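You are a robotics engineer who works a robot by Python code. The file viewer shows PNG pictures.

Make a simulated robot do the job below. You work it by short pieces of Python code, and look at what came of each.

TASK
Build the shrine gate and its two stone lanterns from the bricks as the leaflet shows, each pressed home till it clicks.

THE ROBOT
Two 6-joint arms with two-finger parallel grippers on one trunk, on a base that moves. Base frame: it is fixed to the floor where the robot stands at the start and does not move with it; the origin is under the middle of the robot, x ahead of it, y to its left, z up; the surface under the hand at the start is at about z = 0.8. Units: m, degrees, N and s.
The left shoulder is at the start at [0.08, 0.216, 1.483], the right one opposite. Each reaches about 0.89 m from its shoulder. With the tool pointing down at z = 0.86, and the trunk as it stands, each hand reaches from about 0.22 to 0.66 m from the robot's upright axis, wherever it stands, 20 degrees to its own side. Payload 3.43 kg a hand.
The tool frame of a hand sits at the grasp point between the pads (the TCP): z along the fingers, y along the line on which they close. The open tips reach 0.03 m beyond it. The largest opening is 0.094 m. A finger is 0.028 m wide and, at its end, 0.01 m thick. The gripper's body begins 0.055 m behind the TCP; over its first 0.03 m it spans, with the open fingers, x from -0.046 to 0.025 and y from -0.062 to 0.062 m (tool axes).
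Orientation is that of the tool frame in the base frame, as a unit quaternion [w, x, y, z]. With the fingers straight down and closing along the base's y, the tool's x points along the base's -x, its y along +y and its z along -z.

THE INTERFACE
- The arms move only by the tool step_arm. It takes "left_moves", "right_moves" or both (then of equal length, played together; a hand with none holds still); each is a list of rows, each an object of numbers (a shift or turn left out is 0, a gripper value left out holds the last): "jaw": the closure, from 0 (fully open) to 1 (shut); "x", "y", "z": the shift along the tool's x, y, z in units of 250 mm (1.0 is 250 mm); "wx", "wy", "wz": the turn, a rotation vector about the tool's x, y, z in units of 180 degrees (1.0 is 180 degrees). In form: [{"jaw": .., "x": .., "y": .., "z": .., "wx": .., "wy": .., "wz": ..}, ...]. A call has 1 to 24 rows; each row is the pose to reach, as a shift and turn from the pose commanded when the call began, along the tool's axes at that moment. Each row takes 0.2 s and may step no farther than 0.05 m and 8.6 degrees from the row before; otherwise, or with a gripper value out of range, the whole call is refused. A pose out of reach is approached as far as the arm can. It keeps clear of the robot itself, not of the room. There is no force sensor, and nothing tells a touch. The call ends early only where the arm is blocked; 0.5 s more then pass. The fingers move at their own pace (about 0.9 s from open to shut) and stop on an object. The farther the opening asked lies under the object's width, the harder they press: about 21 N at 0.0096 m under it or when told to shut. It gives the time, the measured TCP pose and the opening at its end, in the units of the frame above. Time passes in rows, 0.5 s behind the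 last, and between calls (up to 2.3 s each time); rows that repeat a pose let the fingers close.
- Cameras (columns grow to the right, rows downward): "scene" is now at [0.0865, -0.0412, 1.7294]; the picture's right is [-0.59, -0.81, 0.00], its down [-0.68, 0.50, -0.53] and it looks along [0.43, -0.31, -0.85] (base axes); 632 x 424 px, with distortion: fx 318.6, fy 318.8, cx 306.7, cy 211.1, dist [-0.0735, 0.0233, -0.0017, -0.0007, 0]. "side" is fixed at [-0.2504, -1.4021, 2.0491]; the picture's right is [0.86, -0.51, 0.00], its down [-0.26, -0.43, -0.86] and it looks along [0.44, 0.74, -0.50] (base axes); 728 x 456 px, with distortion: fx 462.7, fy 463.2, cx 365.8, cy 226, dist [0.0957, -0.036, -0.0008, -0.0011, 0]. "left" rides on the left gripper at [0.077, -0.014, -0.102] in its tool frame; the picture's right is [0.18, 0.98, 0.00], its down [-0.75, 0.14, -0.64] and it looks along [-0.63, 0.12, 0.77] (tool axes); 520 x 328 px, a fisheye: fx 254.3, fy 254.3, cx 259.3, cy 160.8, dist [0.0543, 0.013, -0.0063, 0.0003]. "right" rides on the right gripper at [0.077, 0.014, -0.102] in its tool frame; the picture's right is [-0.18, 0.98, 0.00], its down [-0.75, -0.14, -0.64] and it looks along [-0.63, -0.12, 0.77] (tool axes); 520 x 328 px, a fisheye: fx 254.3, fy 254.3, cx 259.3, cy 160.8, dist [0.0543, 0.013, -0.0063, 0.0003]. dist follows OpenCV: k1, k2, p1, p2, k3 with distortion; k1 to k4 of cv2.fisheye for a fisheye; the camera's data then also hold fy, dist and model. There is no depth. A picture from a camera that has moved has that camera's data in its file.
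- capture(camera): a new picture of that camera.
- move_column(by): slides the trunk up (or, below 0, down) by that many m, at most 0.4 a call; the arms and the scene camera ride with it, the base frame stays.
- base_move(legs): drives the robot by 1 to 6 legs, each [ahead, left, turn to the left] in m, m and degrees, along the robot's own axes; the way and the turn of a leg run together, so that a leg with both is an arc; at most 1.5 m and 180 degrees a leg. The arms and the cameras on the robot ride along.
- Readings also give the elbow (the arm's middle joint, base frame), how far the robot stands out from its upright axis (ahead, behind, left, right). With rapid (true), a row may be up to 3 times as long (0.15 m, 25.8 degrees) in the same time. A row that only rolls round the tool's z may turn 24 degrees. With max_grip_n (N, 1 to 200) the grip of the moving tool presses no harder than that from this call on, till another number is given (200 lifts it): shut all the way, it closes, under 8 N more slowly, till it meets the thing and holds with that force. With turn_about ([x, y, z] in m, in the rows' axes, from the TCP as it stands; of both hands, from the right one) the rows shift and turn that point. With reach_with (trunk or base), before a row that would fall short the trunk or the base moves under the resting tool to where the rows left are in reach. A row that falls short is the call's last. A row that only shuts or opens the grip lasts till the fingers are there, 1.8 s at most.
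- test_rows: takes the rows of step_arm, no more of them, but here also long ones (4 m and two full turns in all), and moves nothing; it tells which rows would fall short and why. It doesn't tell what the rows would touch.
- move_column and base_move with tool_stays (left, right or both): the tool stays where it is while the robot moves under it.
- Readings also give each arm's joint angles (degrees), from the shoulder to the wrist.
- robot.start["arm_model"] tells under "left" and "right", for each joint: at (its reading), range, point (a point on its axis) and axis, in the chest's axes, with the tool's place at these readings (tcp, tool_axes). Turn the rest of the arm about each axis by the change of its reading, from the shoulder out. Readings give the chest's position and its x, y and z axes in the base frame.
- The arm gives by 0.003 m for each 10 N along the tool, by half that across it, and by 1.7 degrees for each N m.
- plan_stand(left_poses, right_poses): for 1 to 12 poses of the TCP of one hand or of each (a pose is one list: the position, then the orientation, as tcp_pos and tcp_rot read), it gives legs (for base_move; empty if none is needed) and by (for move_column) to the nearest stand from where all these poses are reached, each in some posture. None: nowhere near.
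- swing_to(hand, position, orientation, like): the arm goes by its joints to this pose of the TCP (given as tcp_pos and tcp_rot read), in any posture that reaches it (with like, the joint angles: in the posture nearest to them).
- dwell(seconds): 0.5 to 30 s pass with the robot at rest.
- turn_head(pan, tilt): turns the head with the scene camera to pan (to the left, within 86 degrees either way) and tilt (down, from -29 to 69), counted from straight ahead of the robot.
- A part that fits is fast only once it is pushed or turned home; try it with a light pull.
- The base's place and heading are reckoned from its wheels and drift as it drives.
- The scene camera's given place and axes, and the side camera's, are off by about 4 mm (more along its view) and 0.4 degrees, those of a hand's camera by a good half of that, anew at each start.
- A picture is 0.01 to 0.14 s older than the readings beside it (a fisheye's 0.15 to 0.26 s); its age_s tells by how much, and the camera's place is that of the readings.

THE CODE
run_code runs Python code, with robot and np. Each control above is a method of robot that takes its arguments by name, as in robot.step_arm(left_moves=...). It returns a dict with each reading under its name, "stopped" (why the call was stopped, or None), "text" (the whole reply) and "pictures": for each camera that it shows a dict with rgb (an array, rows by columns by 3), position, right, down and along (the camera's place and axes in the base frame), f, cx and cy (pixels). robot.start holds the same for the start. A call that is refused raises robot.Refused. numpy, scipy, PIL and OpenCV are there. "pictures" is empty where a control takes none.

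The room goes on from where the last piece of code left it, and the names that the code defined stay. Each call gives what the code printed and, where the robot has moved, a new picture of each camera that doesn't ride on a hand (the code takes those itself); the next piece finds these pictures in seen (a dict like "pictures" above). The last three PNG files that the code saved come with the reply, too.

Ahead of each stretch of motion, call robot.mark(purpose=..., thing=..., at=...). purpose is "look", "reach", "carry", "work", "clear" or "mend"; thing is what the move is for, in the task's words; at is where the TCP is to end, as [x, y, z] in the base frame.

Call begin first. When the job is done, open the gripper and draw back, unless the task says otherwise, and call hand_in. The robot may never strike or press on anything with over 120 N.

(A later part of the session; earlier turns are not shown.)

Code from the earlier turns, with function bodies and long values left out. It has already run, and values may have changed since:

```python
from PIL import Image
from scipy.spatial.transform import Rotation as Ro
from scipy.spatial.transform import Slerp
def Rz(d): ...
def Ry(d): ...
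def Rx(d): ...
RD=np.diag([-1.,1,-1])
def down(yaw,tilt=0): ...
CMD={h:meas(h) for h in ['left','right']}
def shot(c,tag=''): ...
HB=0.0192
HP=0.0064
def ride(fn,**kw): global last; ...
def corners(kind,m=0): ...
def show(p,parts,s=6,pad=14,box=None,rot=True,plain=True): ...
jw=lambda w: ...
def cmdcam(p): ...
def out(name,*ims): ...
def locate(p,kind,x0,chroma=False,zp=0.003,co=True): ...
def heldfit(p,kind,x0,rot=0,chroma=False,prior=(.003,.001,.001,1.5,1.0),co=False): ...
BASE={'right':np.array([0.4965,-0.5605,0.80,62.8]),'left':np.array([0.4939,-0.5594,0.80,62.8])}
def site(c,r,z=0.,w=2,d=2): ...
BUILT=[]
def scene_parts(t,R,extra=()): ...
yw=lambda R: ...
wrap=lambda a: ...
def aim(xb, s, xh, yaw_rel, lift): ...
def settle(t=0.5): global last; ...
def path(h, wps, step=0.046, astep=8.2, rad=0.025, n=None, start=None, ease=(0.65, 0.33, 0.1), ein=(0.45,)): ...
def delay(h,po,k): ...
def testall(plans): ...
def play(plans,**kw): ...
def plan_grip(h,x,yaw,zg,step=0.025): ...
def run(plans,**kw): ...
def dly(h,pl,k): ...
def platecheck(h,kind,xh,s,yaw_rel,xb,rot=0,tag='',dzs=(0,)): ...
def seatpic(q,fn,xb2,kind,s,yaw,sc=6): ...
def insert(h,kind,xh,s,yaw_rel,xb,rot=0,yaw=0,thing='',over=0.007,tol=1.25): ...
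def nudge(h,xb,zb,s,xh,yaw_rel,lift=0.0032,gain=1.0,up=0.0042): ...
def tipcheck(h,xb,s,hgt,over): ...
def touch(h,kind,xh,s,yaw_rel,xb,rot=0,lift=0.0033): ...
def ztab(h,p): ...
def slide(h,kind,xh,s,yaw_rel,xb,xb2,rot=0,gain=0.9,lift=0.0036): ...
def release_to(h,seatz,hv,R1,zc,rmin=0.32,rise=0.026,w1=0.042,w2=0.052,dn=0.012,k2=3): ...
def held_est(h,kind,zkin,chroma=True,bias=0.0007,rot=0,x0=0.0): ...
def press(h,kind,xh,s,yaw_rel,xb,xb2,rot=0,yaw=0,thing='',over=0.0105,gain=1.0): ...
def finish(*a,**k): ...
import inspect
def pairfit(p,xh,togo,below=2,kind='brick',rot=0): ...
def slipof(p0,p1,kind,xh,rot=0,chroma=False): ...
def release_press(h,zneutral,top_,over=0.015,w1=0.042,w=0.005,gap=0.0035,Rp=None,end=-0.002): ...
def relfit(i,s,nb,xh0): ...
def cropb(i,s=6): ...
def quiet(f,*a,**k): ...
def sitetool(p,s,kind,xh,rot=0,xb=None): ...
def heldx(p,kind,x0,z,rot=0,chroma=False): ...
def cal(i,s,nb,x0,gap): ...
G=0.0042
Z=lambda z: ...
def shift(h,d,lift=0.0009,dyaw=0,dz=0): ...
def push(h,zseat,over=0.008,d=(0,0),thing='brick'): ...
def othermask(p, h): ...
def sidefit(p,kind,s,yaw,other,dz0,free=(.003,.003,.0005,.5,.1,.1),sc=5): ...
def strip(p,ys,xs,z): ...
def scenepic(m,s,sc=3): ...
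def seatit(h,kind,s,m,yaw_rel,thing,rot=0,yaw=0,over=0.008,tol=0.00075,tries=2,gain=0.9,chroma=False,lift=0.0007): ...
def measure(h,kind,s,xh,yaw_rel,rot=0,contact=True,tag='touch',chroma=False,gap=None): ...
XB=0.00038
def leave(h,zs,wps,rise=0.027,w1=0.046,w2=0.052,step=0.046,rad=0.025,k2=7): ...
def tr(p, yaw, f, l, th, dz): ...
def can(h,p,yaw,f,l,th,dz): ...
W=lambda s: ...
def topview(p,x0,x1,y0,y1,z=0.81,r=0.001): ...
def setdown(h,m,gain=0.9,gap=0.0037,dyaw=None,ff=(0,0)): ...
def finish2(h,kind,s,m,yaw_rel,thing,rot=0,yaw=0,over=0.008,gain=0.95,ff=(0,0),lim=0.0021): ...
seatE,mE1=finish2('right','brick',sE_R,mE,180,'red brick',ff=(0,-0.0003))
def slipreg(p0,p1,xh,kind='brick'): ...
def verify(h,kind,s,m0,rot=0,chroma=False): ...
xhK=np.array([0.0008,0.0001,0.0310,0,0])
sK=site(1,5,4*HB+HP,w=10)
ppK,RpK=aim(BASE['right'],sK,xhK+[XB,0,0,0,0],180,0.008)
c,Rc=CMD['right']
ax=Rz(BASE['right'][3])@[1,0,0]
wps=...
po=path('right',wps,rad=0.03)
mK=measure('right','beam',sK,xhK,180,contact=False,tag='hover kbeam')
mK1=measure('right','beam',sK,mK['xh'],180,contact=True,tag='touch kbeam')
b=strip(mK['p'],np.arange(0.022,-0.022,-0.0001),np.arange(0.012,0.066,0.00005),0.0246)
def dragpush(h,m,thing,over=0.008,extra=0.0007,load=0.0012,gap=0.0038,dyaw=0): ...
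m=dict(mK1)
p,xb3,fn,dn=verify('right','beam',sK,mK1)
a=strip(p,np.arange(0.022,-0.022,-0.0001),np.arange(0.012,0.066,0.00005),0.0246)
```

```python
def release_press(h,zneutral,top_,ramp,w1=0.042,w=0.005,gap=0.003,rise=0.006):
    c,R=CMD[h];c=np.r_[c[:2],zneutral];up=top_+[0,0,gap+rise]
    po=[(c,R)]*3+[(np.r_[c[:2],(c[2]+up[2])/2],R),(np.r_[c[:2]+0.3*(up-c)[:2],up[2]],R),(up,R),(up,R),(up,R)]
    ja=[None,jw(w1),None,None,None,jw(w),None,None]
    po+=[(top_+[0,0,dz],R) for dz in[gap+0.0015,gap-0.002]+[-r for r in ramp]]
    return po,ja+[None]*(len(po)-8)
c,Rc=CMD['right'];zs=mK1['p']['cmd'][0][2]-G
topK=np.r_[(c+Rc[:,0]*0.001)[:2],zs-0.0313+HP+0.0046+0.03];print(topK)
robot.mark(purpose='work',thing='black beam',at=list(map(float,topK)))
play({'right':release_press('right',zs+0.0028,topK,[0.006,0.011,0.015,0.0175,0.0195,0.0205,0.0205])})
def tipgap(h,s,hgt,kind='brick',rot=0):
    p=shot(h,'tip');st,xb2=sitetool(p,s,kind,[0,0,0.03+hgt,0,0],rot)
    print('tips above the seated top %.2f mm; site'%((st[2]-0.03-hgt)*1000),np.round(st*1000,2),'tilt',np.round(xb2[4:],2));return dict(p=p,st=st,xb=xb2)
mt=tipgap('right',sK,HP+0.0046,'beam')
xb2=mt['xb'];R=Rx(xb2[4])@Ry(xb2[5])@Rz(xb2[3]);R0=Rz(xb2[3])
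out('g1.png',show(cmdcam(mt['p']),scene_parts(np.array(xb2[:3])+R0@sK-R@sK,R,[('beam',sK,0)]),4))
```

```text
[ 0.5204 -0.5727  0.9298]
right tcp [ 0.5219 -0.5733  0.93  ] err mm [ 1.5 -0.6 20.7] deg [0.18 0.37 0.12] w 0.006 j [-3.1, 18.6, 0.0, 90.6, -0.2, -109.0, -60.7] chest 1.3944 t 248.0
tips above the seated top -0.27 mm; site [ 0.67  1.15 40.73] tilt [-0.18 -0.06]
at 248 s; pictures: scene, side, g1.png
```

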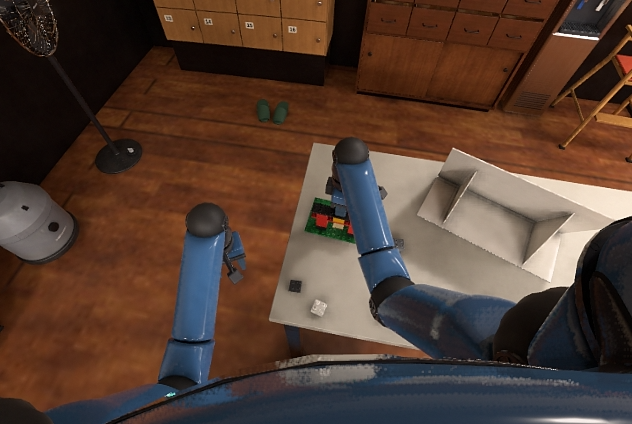

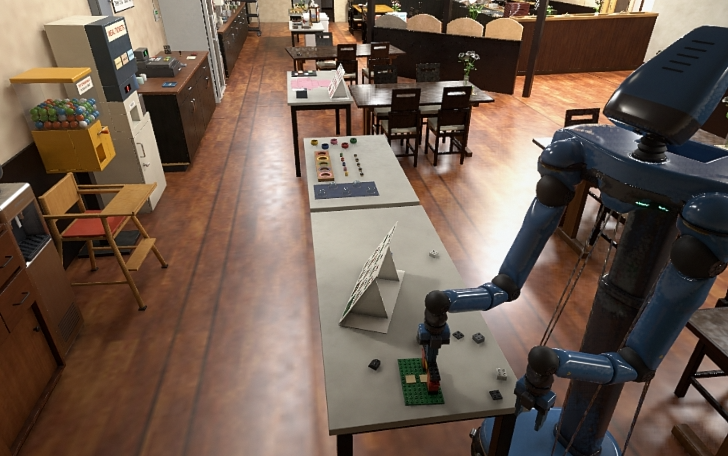

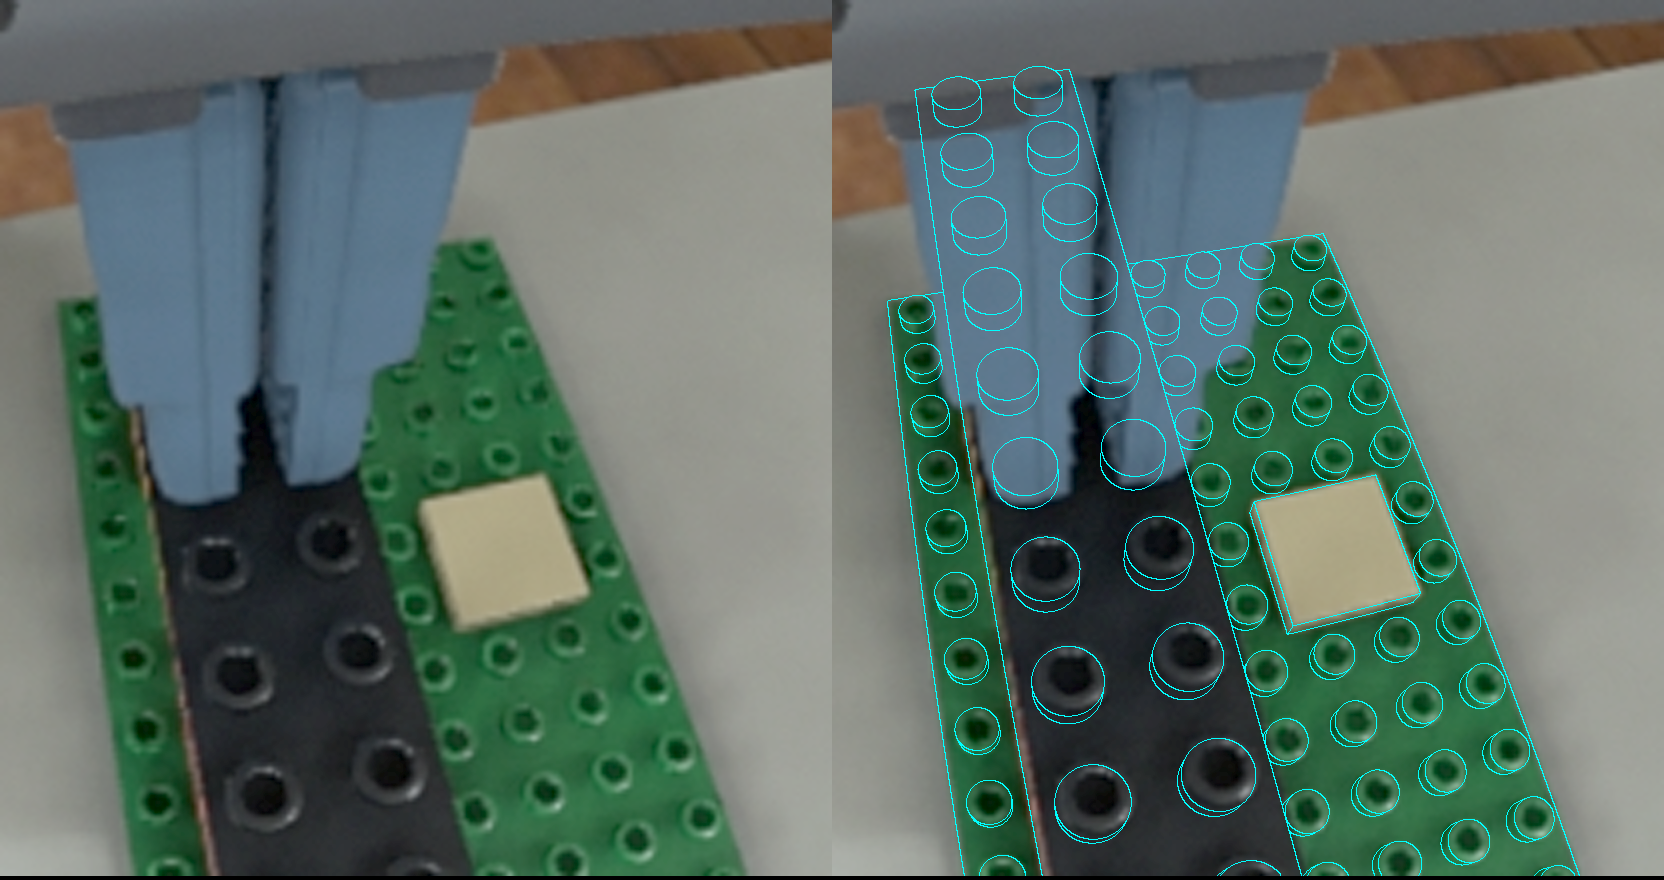

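```python
c,Rc=CMD['right']
up=topK+ax*0.012+[0,0,0.013]
robot.mark(purpose='clear',thing='black beam',at=list(map(float,up)))
play({'right':([(topK+[0,0,-0.008],Rc),(topK+[0,0,0.003],Rc),(topK+ax*0.004+[0,0,0.010],Rc),(up,Rc),(up,Rc)],[None,None,jw(0.052),None,None])})
p=shot('right','above kbeam')
x,im=sidefit(p,'beam',sK,0,None,0.001,free=(.002,.002,.003,.5,.1,1),sc=4)
out('g1.png',im,np.array(Image.fromarray(p['rgb'][::-1,::-1][120:328,170:400]).resize((920,832),Image.BICUBIC)))
```

```text
right tcp [ 0.5261 -0.5607  0.9465] err mm [0.1 1.3 3.7] deg [ 0.16 -0.04  0.12] w 0.0524 j [-1.7, 18.1, 0.0, 94.7, -0.2, -112.8, -62.0] chest 1.3944 t 249.6
side view: plate [ 0.4936 -0.5587  0.7975 62.8067 -0.0803  0.3483] part off its seat (plate axes) mm [-0.81  0.46 -0.43] deg [-0.02  0.03  0.18] sd [0.07 0.05 0.11] [0.729]
at 250 s; pictures: scene, side, g1.png
```

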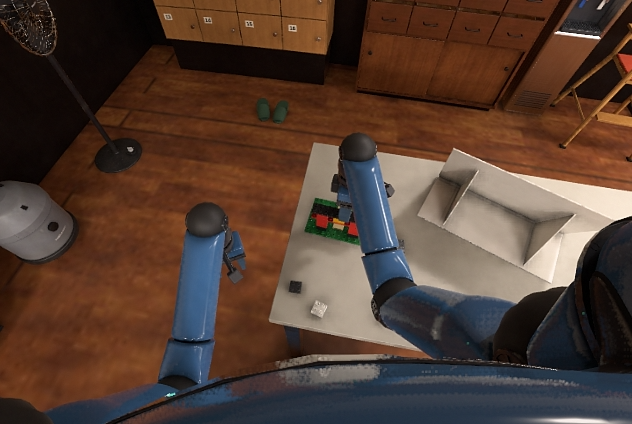

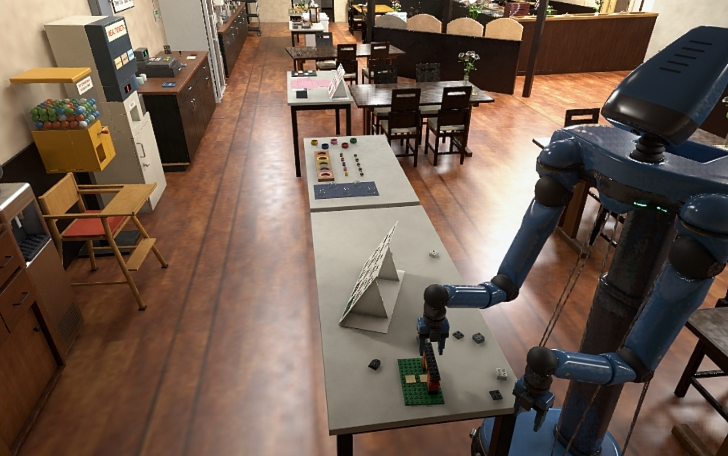

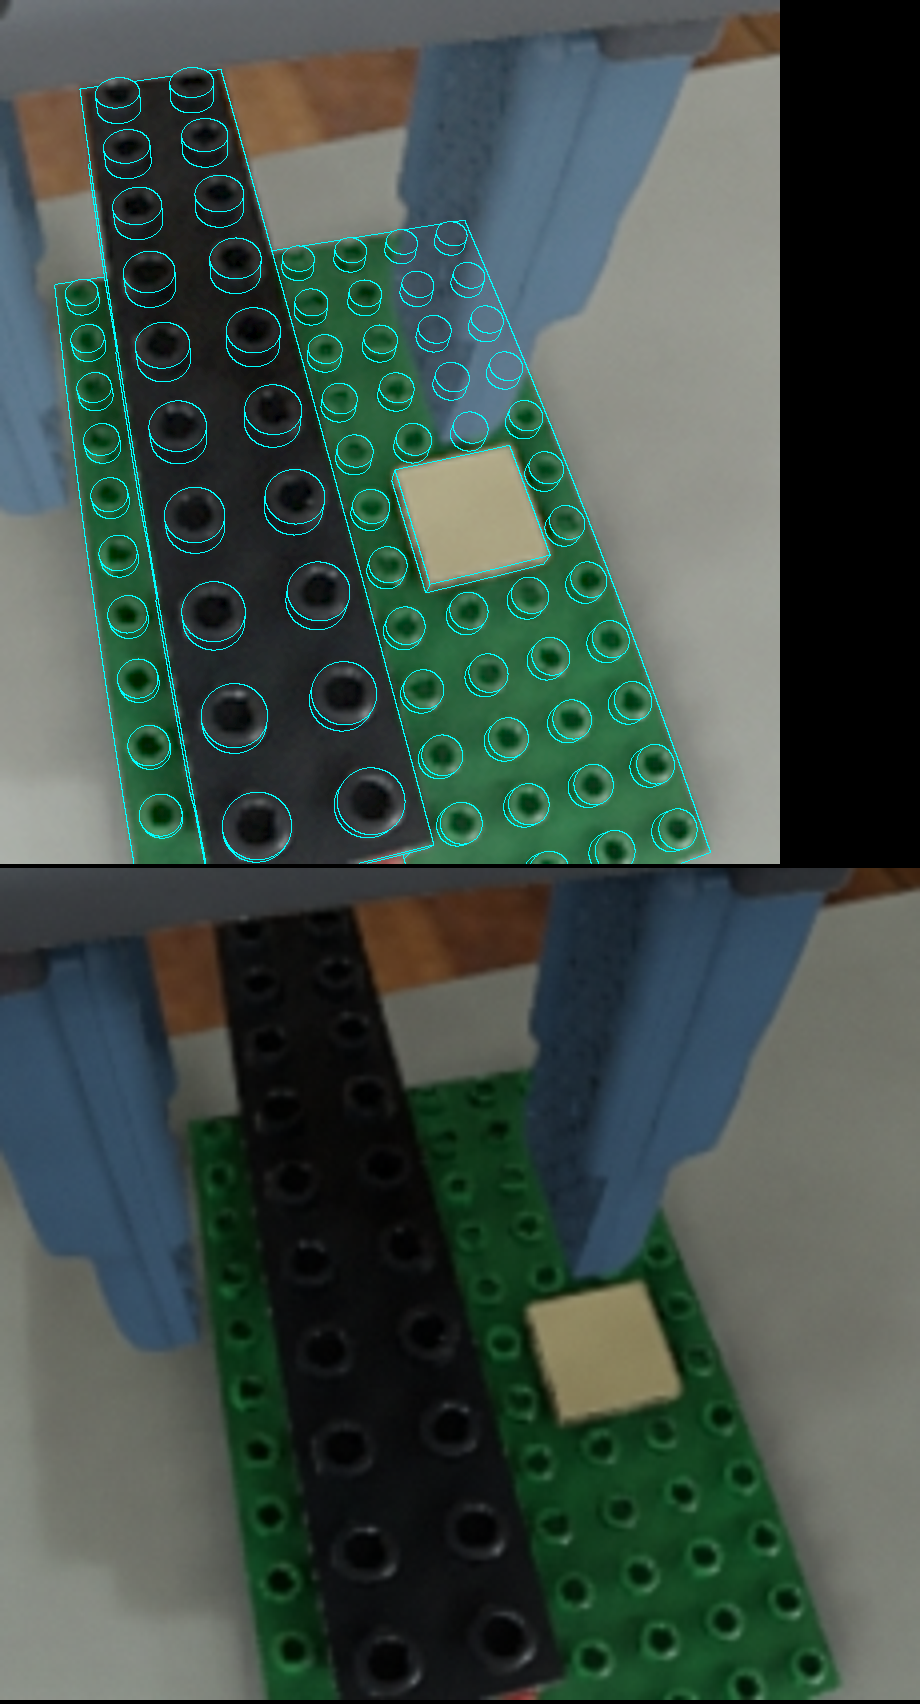

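```python
BUILT.append(('beam',sK,0));BASE['right']=np.array([0.4925,-0.5583,0.7993,62.75])
hv=np.array([0.8335,-0.2375,0.7998+0.066]);c,Rc=CMD['right']
po=path('right',[(np.r_[(c+ax*0.10)[:2],0.937],down(239)),(np.array([0.70,-0.335,0.905]),down(222)),(np.array([0.80,-0.255,0.877]),down(210)),(hv,down(207))],rad=0.03)
robot.mark(purpose='reach',thing='black slope',at=list(map(float,hv)))
run({'right':(po,None)});settle()
pS=shot('right','hover slope1');ZT=0.7995
xS,im=locate(pS,'slope',[0.8335,-0.2375,207.5],zp=0.0007)
out('g1.png',im);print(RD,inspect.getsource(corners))
```

```text
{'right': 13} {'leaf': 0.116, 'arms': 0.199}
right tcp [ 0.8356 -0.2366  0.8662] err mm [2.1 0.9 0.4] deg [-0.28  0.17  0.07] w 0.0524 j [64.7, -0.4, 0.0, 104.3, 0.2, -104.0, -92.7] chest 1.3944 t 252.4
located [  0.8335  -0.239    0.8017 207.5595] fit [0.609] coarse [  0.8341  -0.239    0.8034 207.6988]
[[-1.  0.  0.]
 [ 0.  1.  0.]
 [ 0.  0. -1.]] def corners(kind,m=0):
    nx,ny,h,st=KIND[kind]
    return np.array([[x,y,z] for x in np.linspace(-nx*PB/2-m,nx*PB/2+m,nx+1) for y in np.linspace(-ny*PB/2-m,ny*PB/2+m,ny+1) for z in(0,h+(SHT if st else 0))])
at 253 s; pictures: scene, side, g1.png
```

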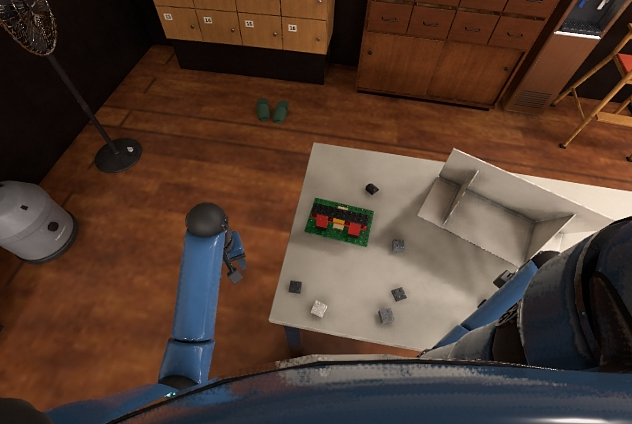

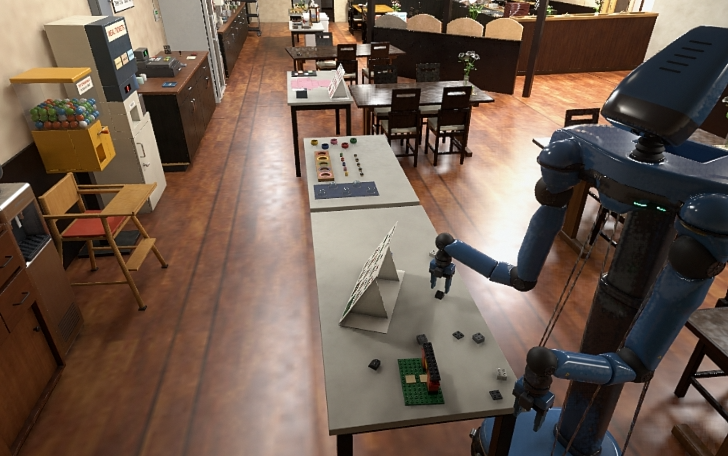

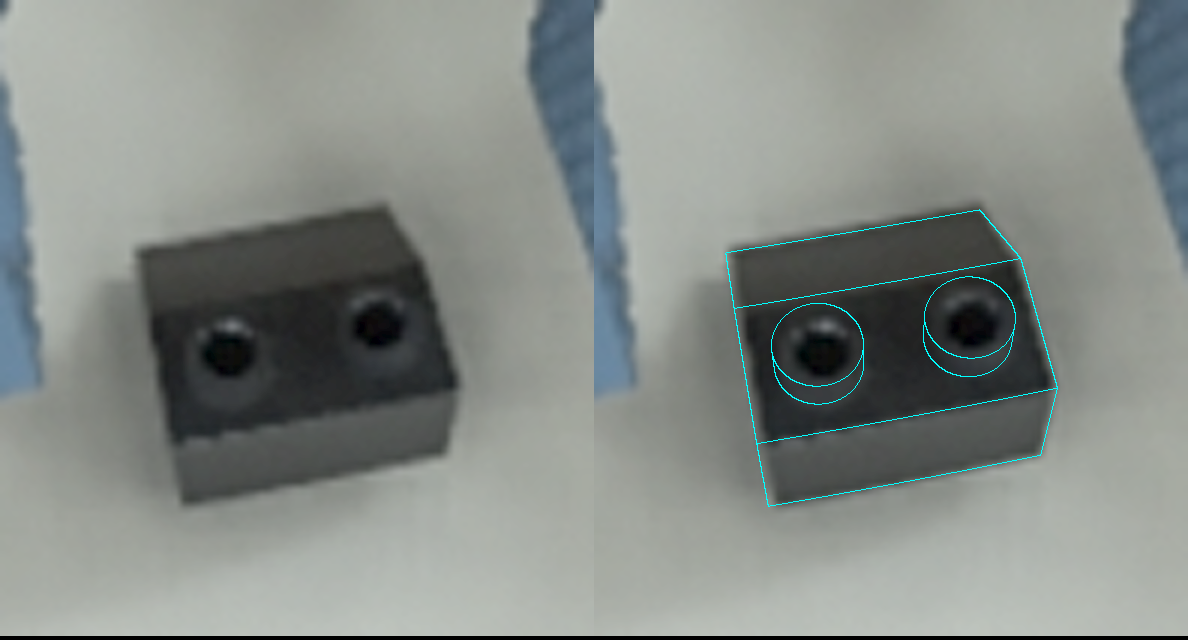

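```python
xg=np.array([0.8328,-0.2394]);zg=0.7998+0.0335
robot.mark(purpose='reach',thing='black slope',at=[float(xg[0]),float(xg[1]),zg])
play({'right':plan_grip('right',xg,207.55,zg)})
pg=shot('right','grip slope1')
xf,im=heldfit(pg,'slope',[0,0,0.0335,0,0],0,prior=(.004,.0005,.002,0.3,0.3))
xf2,im2=heldx(pg,'slope',0,0.0335);print(xf2*[1000,1000,1000,1,1])
out('g1.png',im,im2)
```

```text
right tcp [ 0.8341 -0.2391  0.8335] err mm [1.3 0.3 0.2] deg [-0.36  0.03 -0.01] w 0.0308 j [64.2, -1.0, 0.0, 99.0, 0.1, -98.2, -92.8] chest 1.3944 t 255.4
held mm [ 1.6713  0.4316 30.4253] deg [ 0.3827 -0.8816] fit [0.426]
[ 0.4356  0.187  33.4988  0.2896 -0.0069]
at 255 s; pictures: scene, side, g1.png
```

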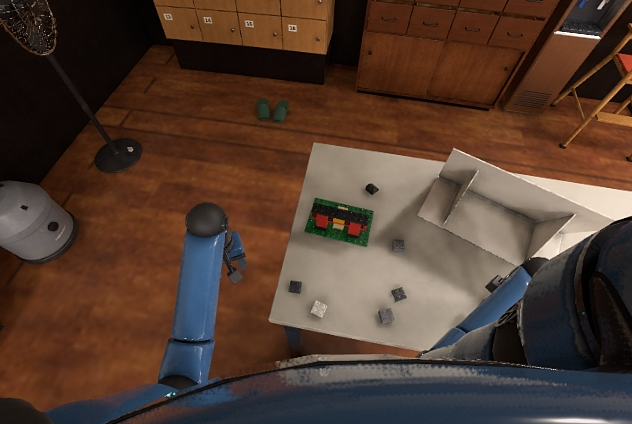

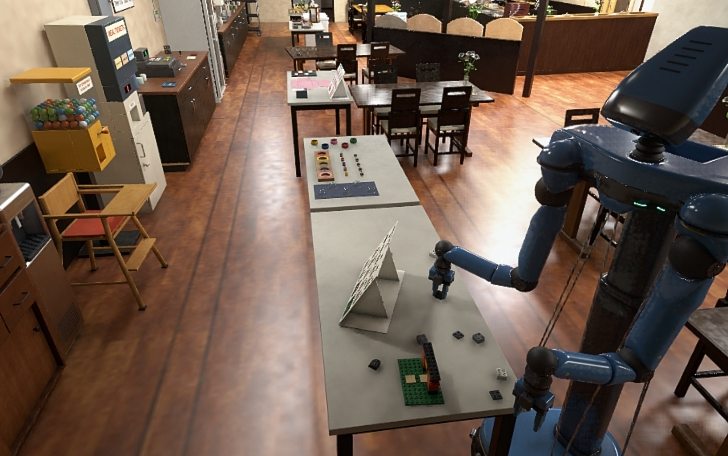

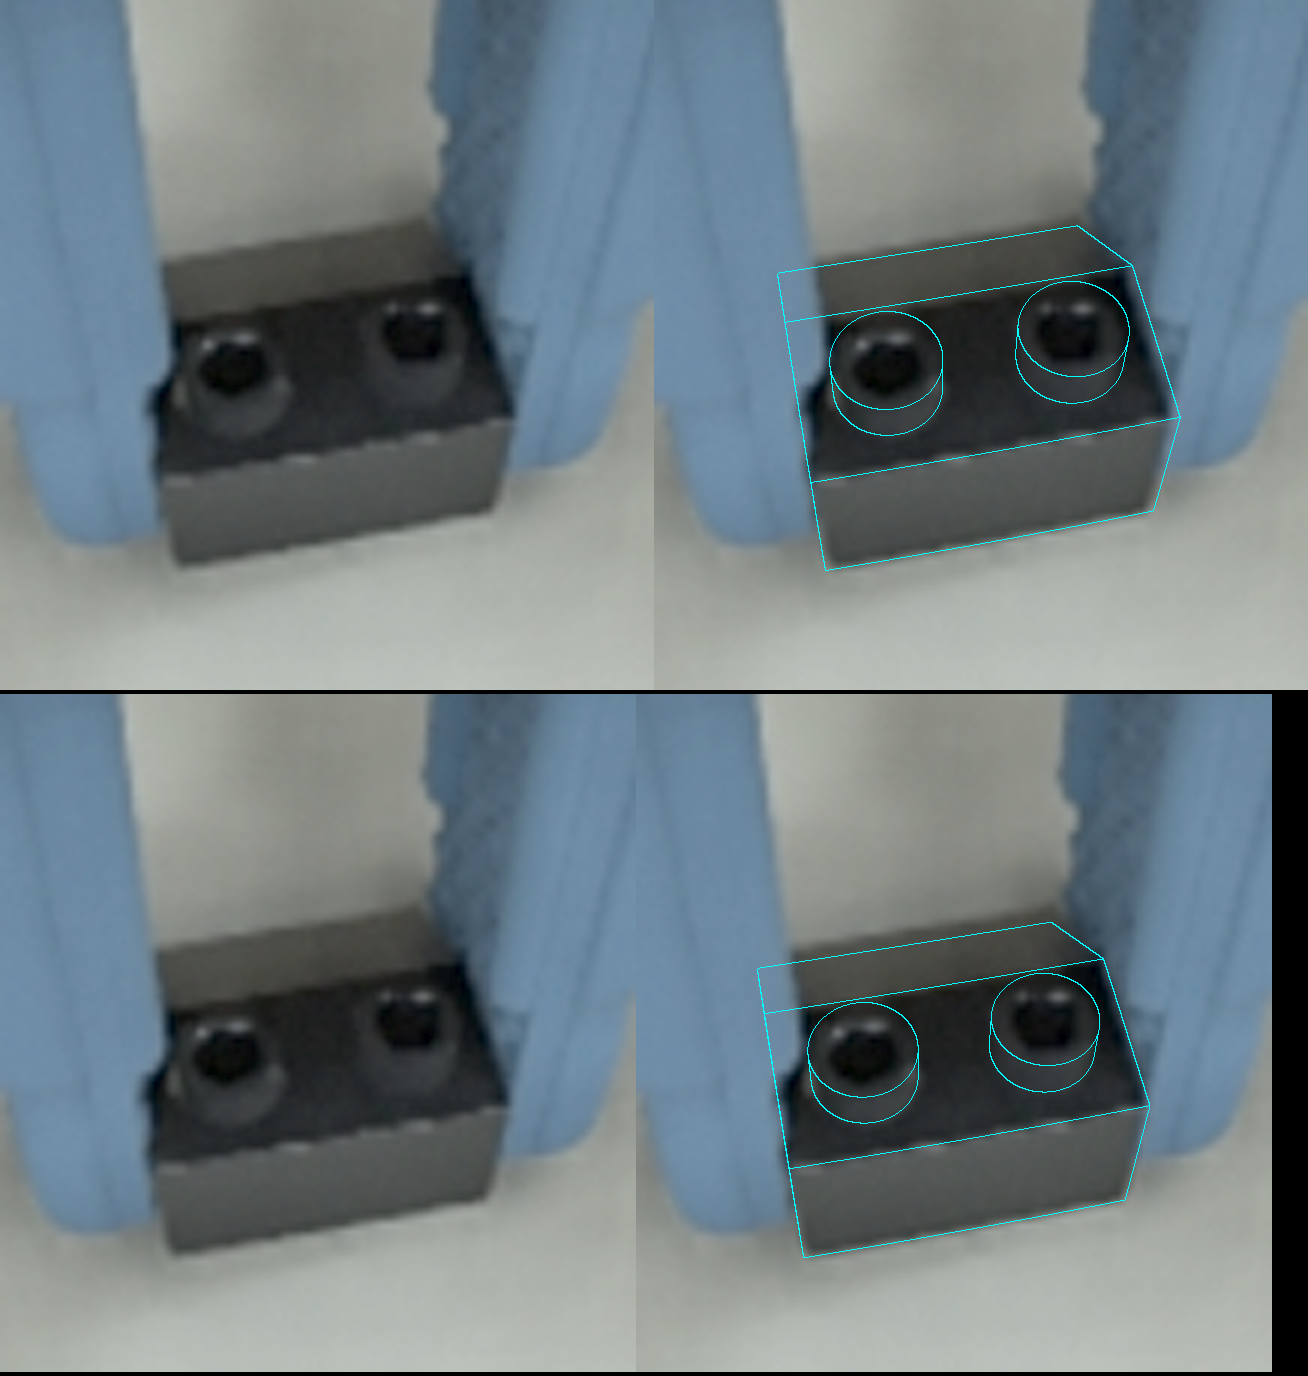

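```python
def measure(h,kind,s,xh,yaw_rel,rot=0,contact=True,tag='touch',chroma=False,gap=None,fixed=None):
    p=shot(h,tag);st,xb2=sitetool(p,s,kind,xh,rot)
    z=st[2]-(G if gap is None else gap) if contact else xh[2]
    x,im=heldx(p,kind,xh[0]+0.55*(xh[2]-z),z,rot,chroma);xf=x.copy();x[1]=np.clip(0.4*x[1],-1e-4,1e-4)
    if (FIXED if fixed is None else fixed): x=np.array([xh[0]+0.5*(xh[2]-z),xh[1],z,0,0])
    tg=st-x[:3]-[XB,0,0];dy=wrap(xb2[3]+yaw_rel-yw(CMD[h][1]))-0.5*x[3]
    print(tag,'site',np.round(st*1000,2),'held',np.round(x[:3]*1000,2),'(fit',np.round(xf[:2]*1000,2),round(xf[3],2),') TO GO',np.round(tg*1000,2),'yaw',round(dy,2),'tilt',np.round(xb2[4:],2))
    return dict(p=p,st=st,xb=xb2,xh=x,tg=tg,dy=dy,im=im)
FIXED=True
xhS=np.array([0.0005,0.0001,0.0333,0,0]);sS_L=site(2,5,4*HB+2*HP);sS_R=site(8,5,4*HB+2*HP)
pp,Rp=aim(BASE['right'],sS_L,xhS+[XB,0,0,0,0],180,0.008);print(pp)
c,Rc=CMD['right'];ax=Rz(BASE['right'][3])@[1,0,0]
wps=[(c+[0,0,0.03],Rc),(np.array([0.70,-0.325,0.905]),down(224)),(np.r_[(pp+ax*0.11)[:2],0.932],down(240)),(np.r_[(pp+ax*0.055)[:2],0.941],Rp),(np.r_[pp[:2],0.941],Rp),(pp,Rp)]
po=path('right',wps,rad=0.03);print(np.round([p_[0] for p_ in po],3).tolist())
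robot.mark(purpose='carry',thing='black slope',at=list(map(float,pp)))
run({'right':(po,None)});settle()
mS=measure('right','slope',sS_L,xhS,180,contact=False,tag='hover slope1')
out('g1.png',mS['im'],scenepic(mS,sS_L))
```

```text
[ 0.5424 -0.531   0.9366]
[[0.832, -0.24, 0.853], [0.802, -0.259, 0.873], [0.767, -0.282, 0.884], [0.732, -0.304, 0.895], [0.698, -0.328, 0.905], [0.668, -0.358, 0.913], [0.638, -0.388, 0.921], [0.608, -0.418, 0.928], [0.583, -0.452, 0.935], [0.563, -0.49, 0.941], [0.551, -0.515, 0.941], [0.544, -0.527, 0.938], [0.542, -0.531, 0.937]]
{'right': 13} {'leaf': 0.107, 'arms': 0.211}
right tcp [ 0.5429 -0.53    0.9364] err mm [ 0.5  1.  -0.2] deg [0.1  0.06 0.08] w 0.0308 j [2.2, 15.3, 0.0, 97.0, -0.1, -112.2, -66.3] chest 1.3944 t 258.3
hover slope1 site [ 0.92  0.87 39.93] held [ 0.5  0.1 33.3] (fit [ 0.17 -0.41] 0.13 ) TO GO [0.04 0.77 6.63] yaw -0.07 tilt [ 0.38 -0.31]
at 259 s; pictures: scene, side, g1.png
```

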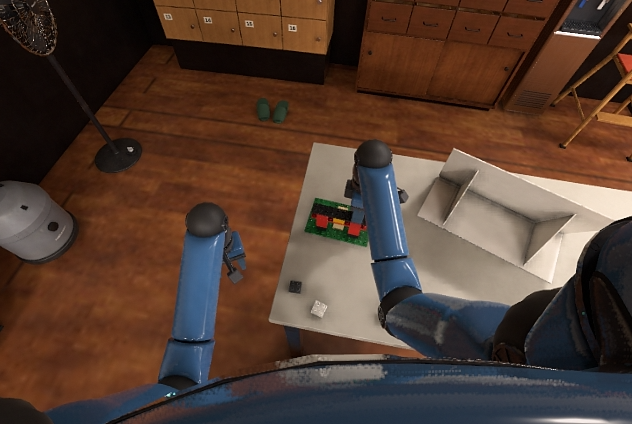

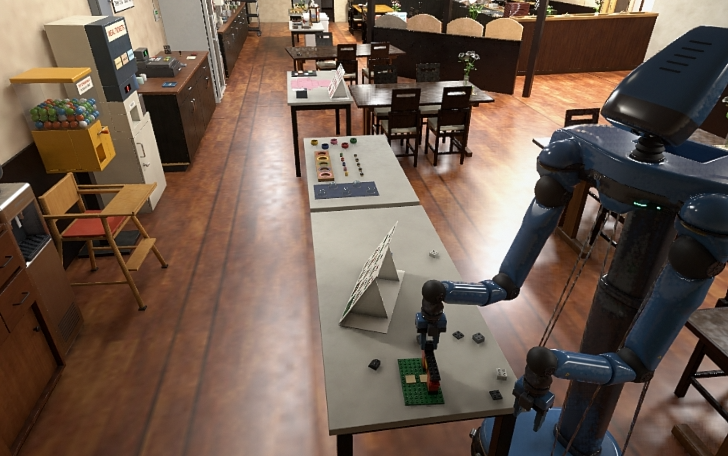

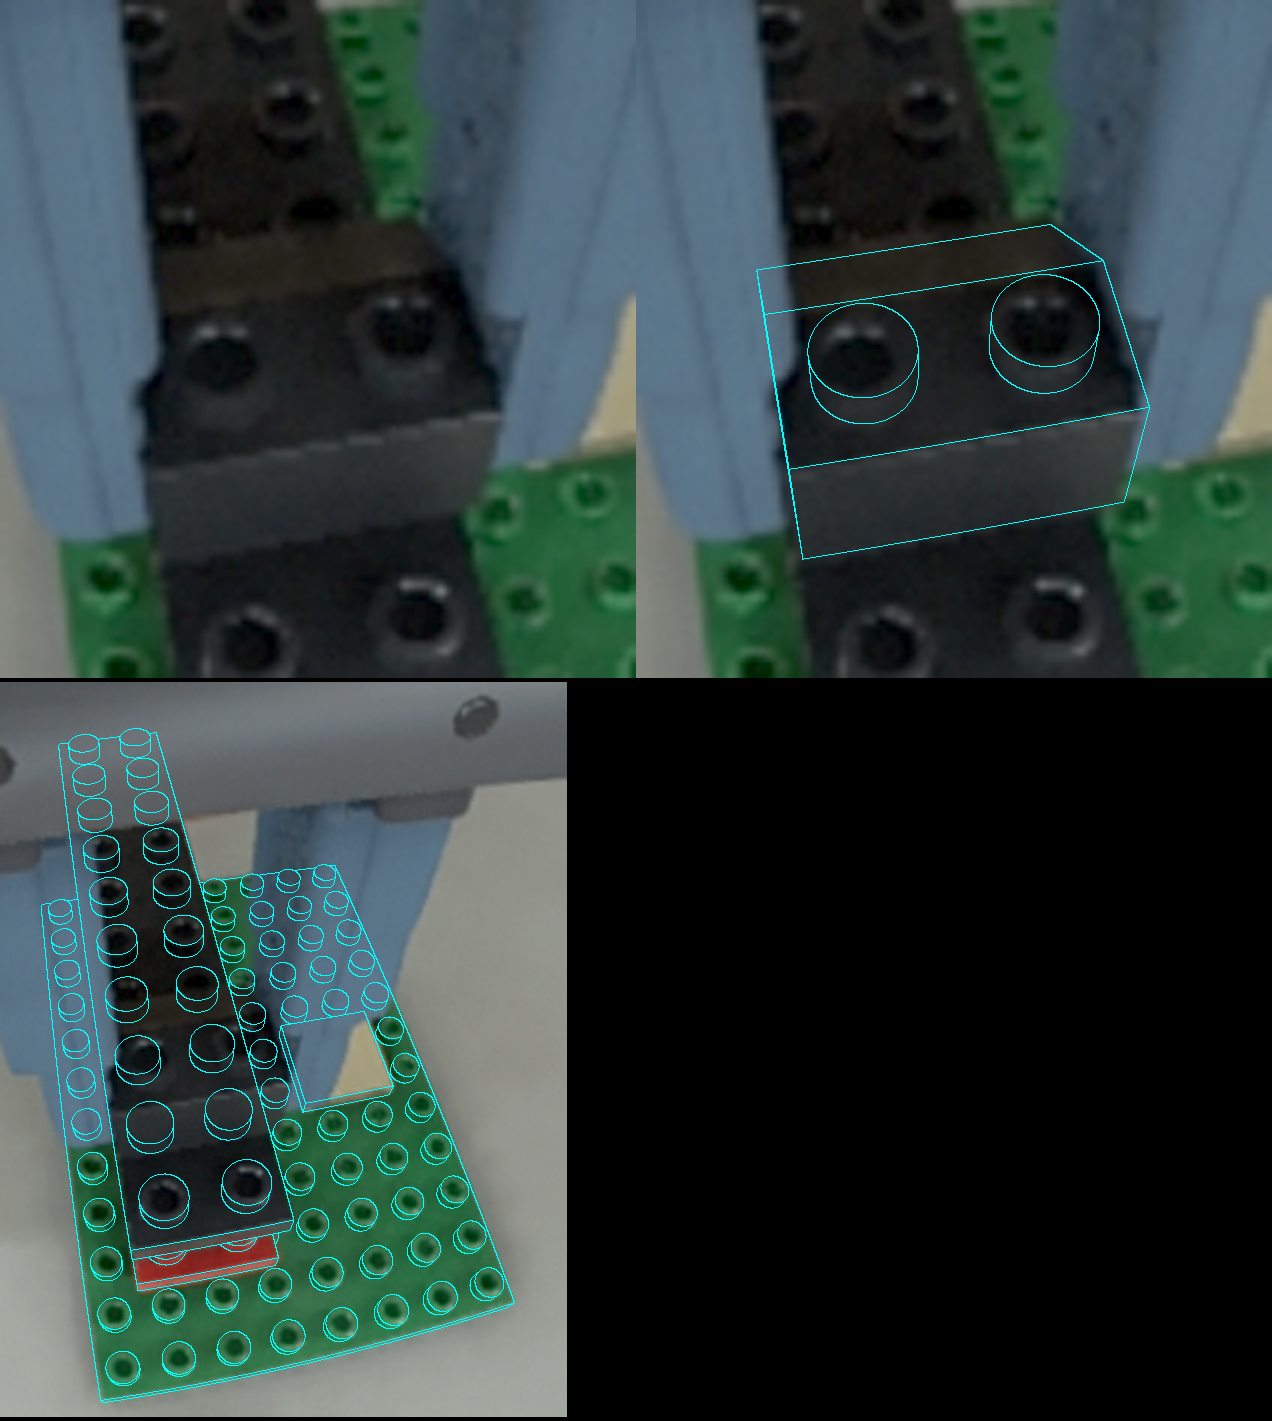

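```python
seatS,mS1=finish2('right','slope',sS_L,mS,180,'black slope',rot=0,yaw=180,gain=0.5)
```

```text
right tcp [ 0.5438 -0.5297  0.9353] err mm [1.  1.5 1.6] deg [0.14 0.22 0.15] w 0.0308 j [2.2, 15.0, 0.0, 97.3, -0.1, -112.1, -66.3] chest 1.3944 t 260.1
touch site [ 0.26 -0.88 39.32] held [-0.41  0.1  35.12] (fit [-0.78 -0.52] 0.16 ) TO GO [ 0.29 -0.98  4.2 ] yaw -0.07 tilt [ 0.39 -0.37]
right tcp [ 0.542  -0.5294  0.931 ] err mm [-0.   1.1  9.1] deg [0.06 0.57 0.15] w 0.0308 j [2.3, 14.9, 0.0, 96.2, -0.1, -110.8, -66.4] chest 1.3957 t 261.9
slip by the studs 0.1 mm (match 0.81)
hand down by picture 5.4, by reading 4.3; PART DOWN 5.3 mm; sideways [0.25 0.95]
at 262 s; pictures: scene, side, g1.png
```

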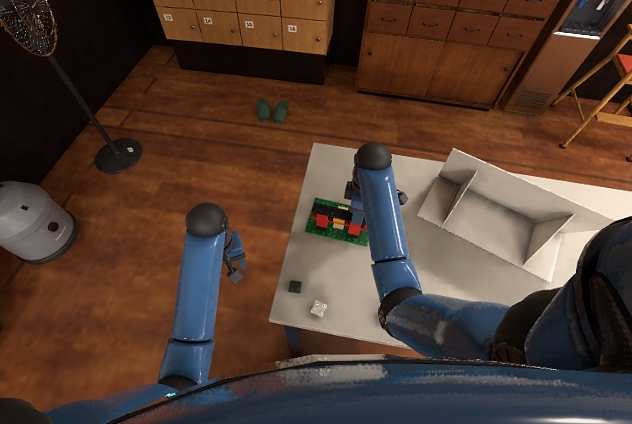

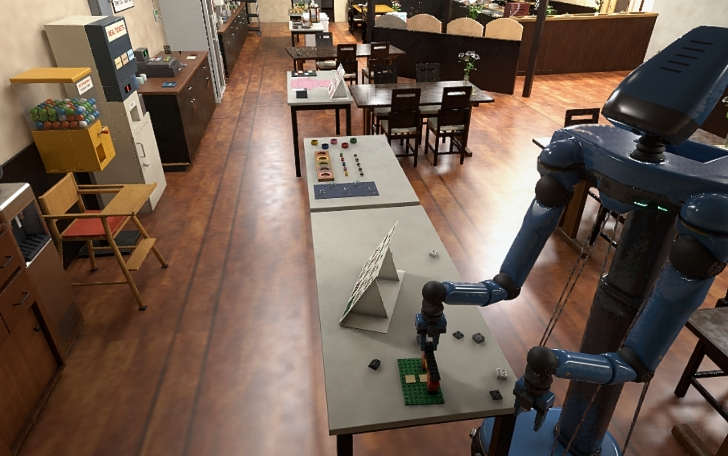

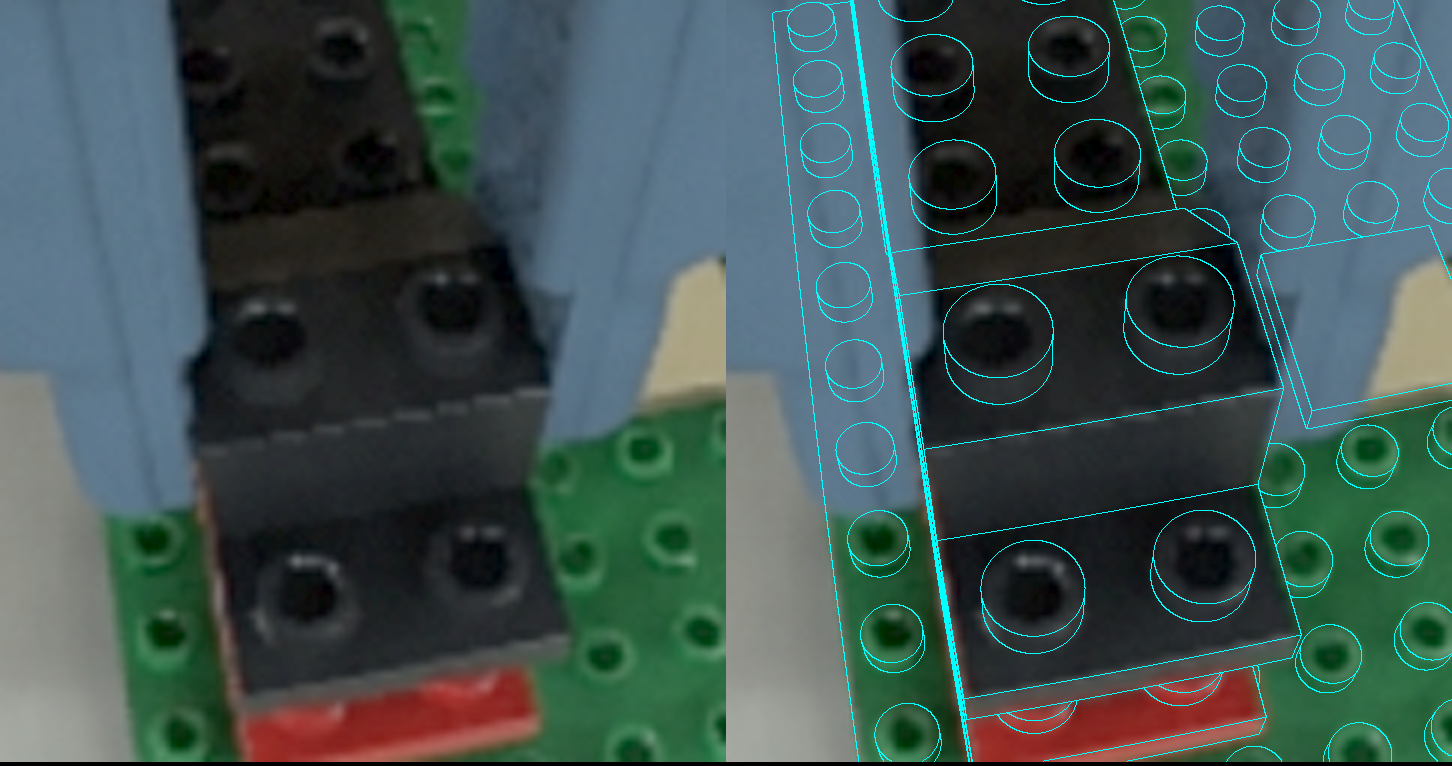

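```python
BUILT.append(('slope',sS_L,180))
b_=np.r_[BASE['right'][:2],0];W=lambda s:b_+Rz(BASE['right'][3])@s
T3={'slope2':((0.398,-0.428),300.4,0.832),'topR':(W(sS_R)[:2],243,0.943),'grayA':((0.798,-0.5135),260,0.837),'grayAup':((0.798,-0.5135),260,0.868),'darkA':((0.75,-0.46),273,0.868),'white2':((0.746,-0.681),324,0.87),'white1':((1.003,0.025),200,0.835),'lant10':(W(site(10,0))[:2],333,0.835),'lant0':(W(site(0,0))[:2],333,0.835)}
for dz in(-0.012,-0.02,-0.028):
    print(dz,{k:can('right',np.r_[xy,z],y,0,0,0,dz)[-14:] for k,(xy,y,z) in T3.items()})
```

```text
-0.012 {'slope2': 'ok', 'topR': 'ok', 'grayA': 'ok', 'grayAup': 'ok', 'darkA': 'ok', 'white2': 'ok', 'white1': 'ok', 'lant10': 'ok', 'lant0': 'ok'}
-0.02 {'slope2': 'ok', 'topR': 'ok', 'grayA': 'ok', 'grayAup': 'ok', 'darkA': 'ok', 'white2': 'ok', 'white1': 'ok', 'lant10': 'ok', 'lant0': 'ok'}
-0.028 {'slope2': 'ok', 'topR': 'ok', 'grayA': 'ok', 'grayAup': 'ok', 'darkA': 'ok', 'white2': 'ok', 'white1': 'ok', 'lant10': 'ok', 'lant0': 'ok'}
at 262 s; pictures: scene, side
```

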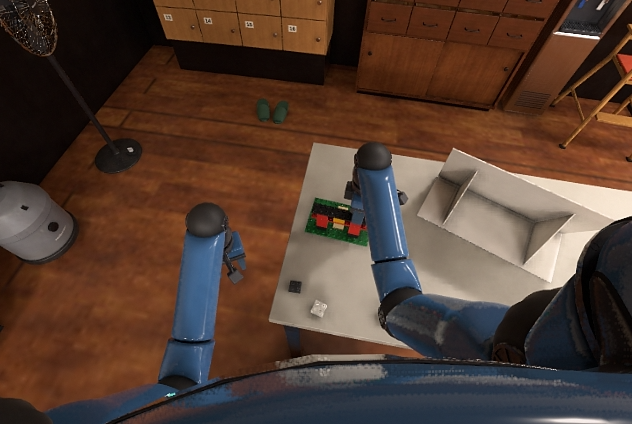

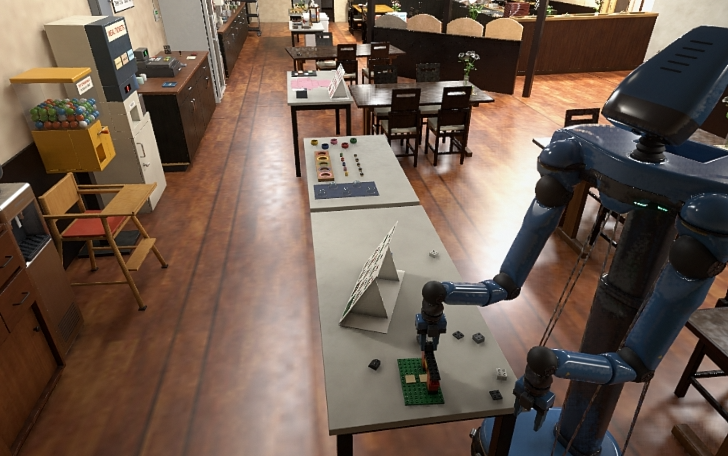

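```python
def boxpts(x0,x1,y0,y1,z0,z1,d=0.005):
    g=[np.linspace(a,b,max(2,int(np.ceil((b-a)/d))+1)) for a,b in((x0,x1),(y0,y1),(z0,z1))]
    P_=np.array(np.meshgrid(*g)).reshape(3,-1).T
    return P_[(np.isclose(P_,[x0,y0,z0])|np.isclose(P_,[x1,y1,z1])).any(1)]
def handpts(w,held=None):
    o=[]
    for s_ in(1,-1):
        for z0,z1,hx,th in((0.004,0.030,0.015,0.012),(-0.03,0.004,0.016,0.021),(-0.055,-0.03,0.017,0.03)):
            o.append(boxpts(-hx,hx,w/2,w/2+th,z0,z1)*[1,s_,1])
    o+=[boxpts(-0.046,0.025,-0.062,0.062,-0.085,-0.055,0.008),boxpts(-0.05,0.05,-0.065,0.065,-0.13,-0.085,0.012),boxpts(0.055,0.105,-0.012,0.04,-0.135,-0.088,0.008)]
    if held is not None: o.append(boxpts(-.016,.016,-.016,.016,held-0.024,held))
    return np.vstack(o)
def gateclear(h,po,w,held=None,start=None):
    P_=handpts(w,held);t=np.r_[BASE[h][:2],BASE[h][2]];Rb=Rz(BASE[h][3]);bx=[]
    for k,s_,y in [('base',np.zeros(3),0)]+BUILT:
        cn=corners(k)@Rz(y).T+s_;bx.append((cn.min(0),cn.max(0)))
    lo=np.array([b[0] for b in bx]);hi=np.array([b[1] for b in bx]);res=[];prev=start or CMD[h]
    for p_,R_ in po:
        sl=Slerp([0,1],Ro.from_matrix([prev[1],R_]));m_=9
        for u in(0.25,0.5,0.75,1):
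            Q=((P_@sl(u).as_matrix().T+prev[0]+(p_-prev[0])*u)-t)@Rb
            m_=min(m_,np.linalg.norm(np.maximum(np.maximum(lo[None]-Q[:,None],Q[:,None]-hi[None]),0),axis=2).min())
        res.append(int(round(m_*1000)));prev=(p_,R_)
    return res
ax=Rz(BASE['right'][3])@[1,0,0];n_=Rz(BASE['right'][3])@[0,-1,0];g0=W(sK)*[1,1,0]
GP=lambda a,n,z:g0+ax*a+n_*n+[0,0,z]
hv=np.array([0.3995,-0.4280,0.7998+0.066+0.02]);c,Rc=CMD['right']
pl=leave('right',seatS[2]+0.001,[(GP(0.11,0,0.94),down(244)),(GP(0.125,-0.06,0.93),down(266)),(hv,down(300))],rise=0.010,rad=0.02)
print(np.round([p_[0] for p_ in pl[0]],3).tolist());gc=gateclear('right',pl[0],0.046);print(gc)
assert min(gc[1:])>=6
robot.mark(purpose='reach',thing='second black slope',at=list(map(float,hv-[0,0,0.02])))
run({'right':pl})
ride(robot.move_column,by=-0.02)
pS=shot('right','hover slope2');ZT=0.7998
xS,im=locate(pS,'slope',[0.3995,-0.428,120.4],zp=0.0007)
out('g1.png',im)
```

```text
[[0.542, -0.53, 0.931], [0.542, -0.53, 0.931], [0.542, -0.53, 0.931], [0.542, -0.53, 0.936], [0.542, -0.53, 0.941], [0.552, -0.511, 0.941], [0.568, -0.473, 0.939], [0.552, -0.458, 0.936], [0.536, -0.444, 0.932], [0.515, -0.434, 0.927], [0.487, -0.432, 0.917], [0.459, -0.431, 0.907], [0.43, -0.43, 0.897], [0.412, -0.429, 0.89], [0.402, -0.428, 0.887], [0.4, -0.428, 0.886]]
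[6, 6, 6, 6, 6, 6, 6, 20, 28, 36, 46, 57, 59, 59, 61, 64]
{'right': 16} {'leaf': 0.044, 'arms': 0.212}
right tcp [ 0.4006 -0.4282  0.8881] err mm [ 1.1 -0.2  2.3] deg [ 0.    0.   -0.26] w 0.0518 j [11.4, 44.7, 0.0, 39.2, 0.0, -83.9, -132.3] chest 1.395 t 266.2
stopped None robot [1.058, -0.7714, 178.6] chest [ 1.0567 -0.7753  1.3773] 178.89 out [0.715, 0.382, 0.33, 0.432]
left tcp [ 0.6227 -0.8865  0.8972] err mm [-1.1  0.2 -1.9] deg [-0.1  -0.12  0.06] w 0.0515 j [-15.2, 3.1, 0.0, 108.8, -0.2, -112.0, 26.1] chest 1.3773 t 267.1
right tcp [ 0.4013 -0.429   0.8665] err mm [ 0.5 -1.2 -1.6] deg [-0.06 -0.1  -0.26] w 0.0518 j [11.4, 44.9, 0.0, 38.3, 0.0, -83.3, -132.3] chest 1.3773 t 267.1
located [  0.3941  -0.4228   0.7994 119.3134] fit [0.798] coarse [  0.3939  -0.4224   0.8003 119.2179]
at 267 s; pictures: scene, side, g1.png
```

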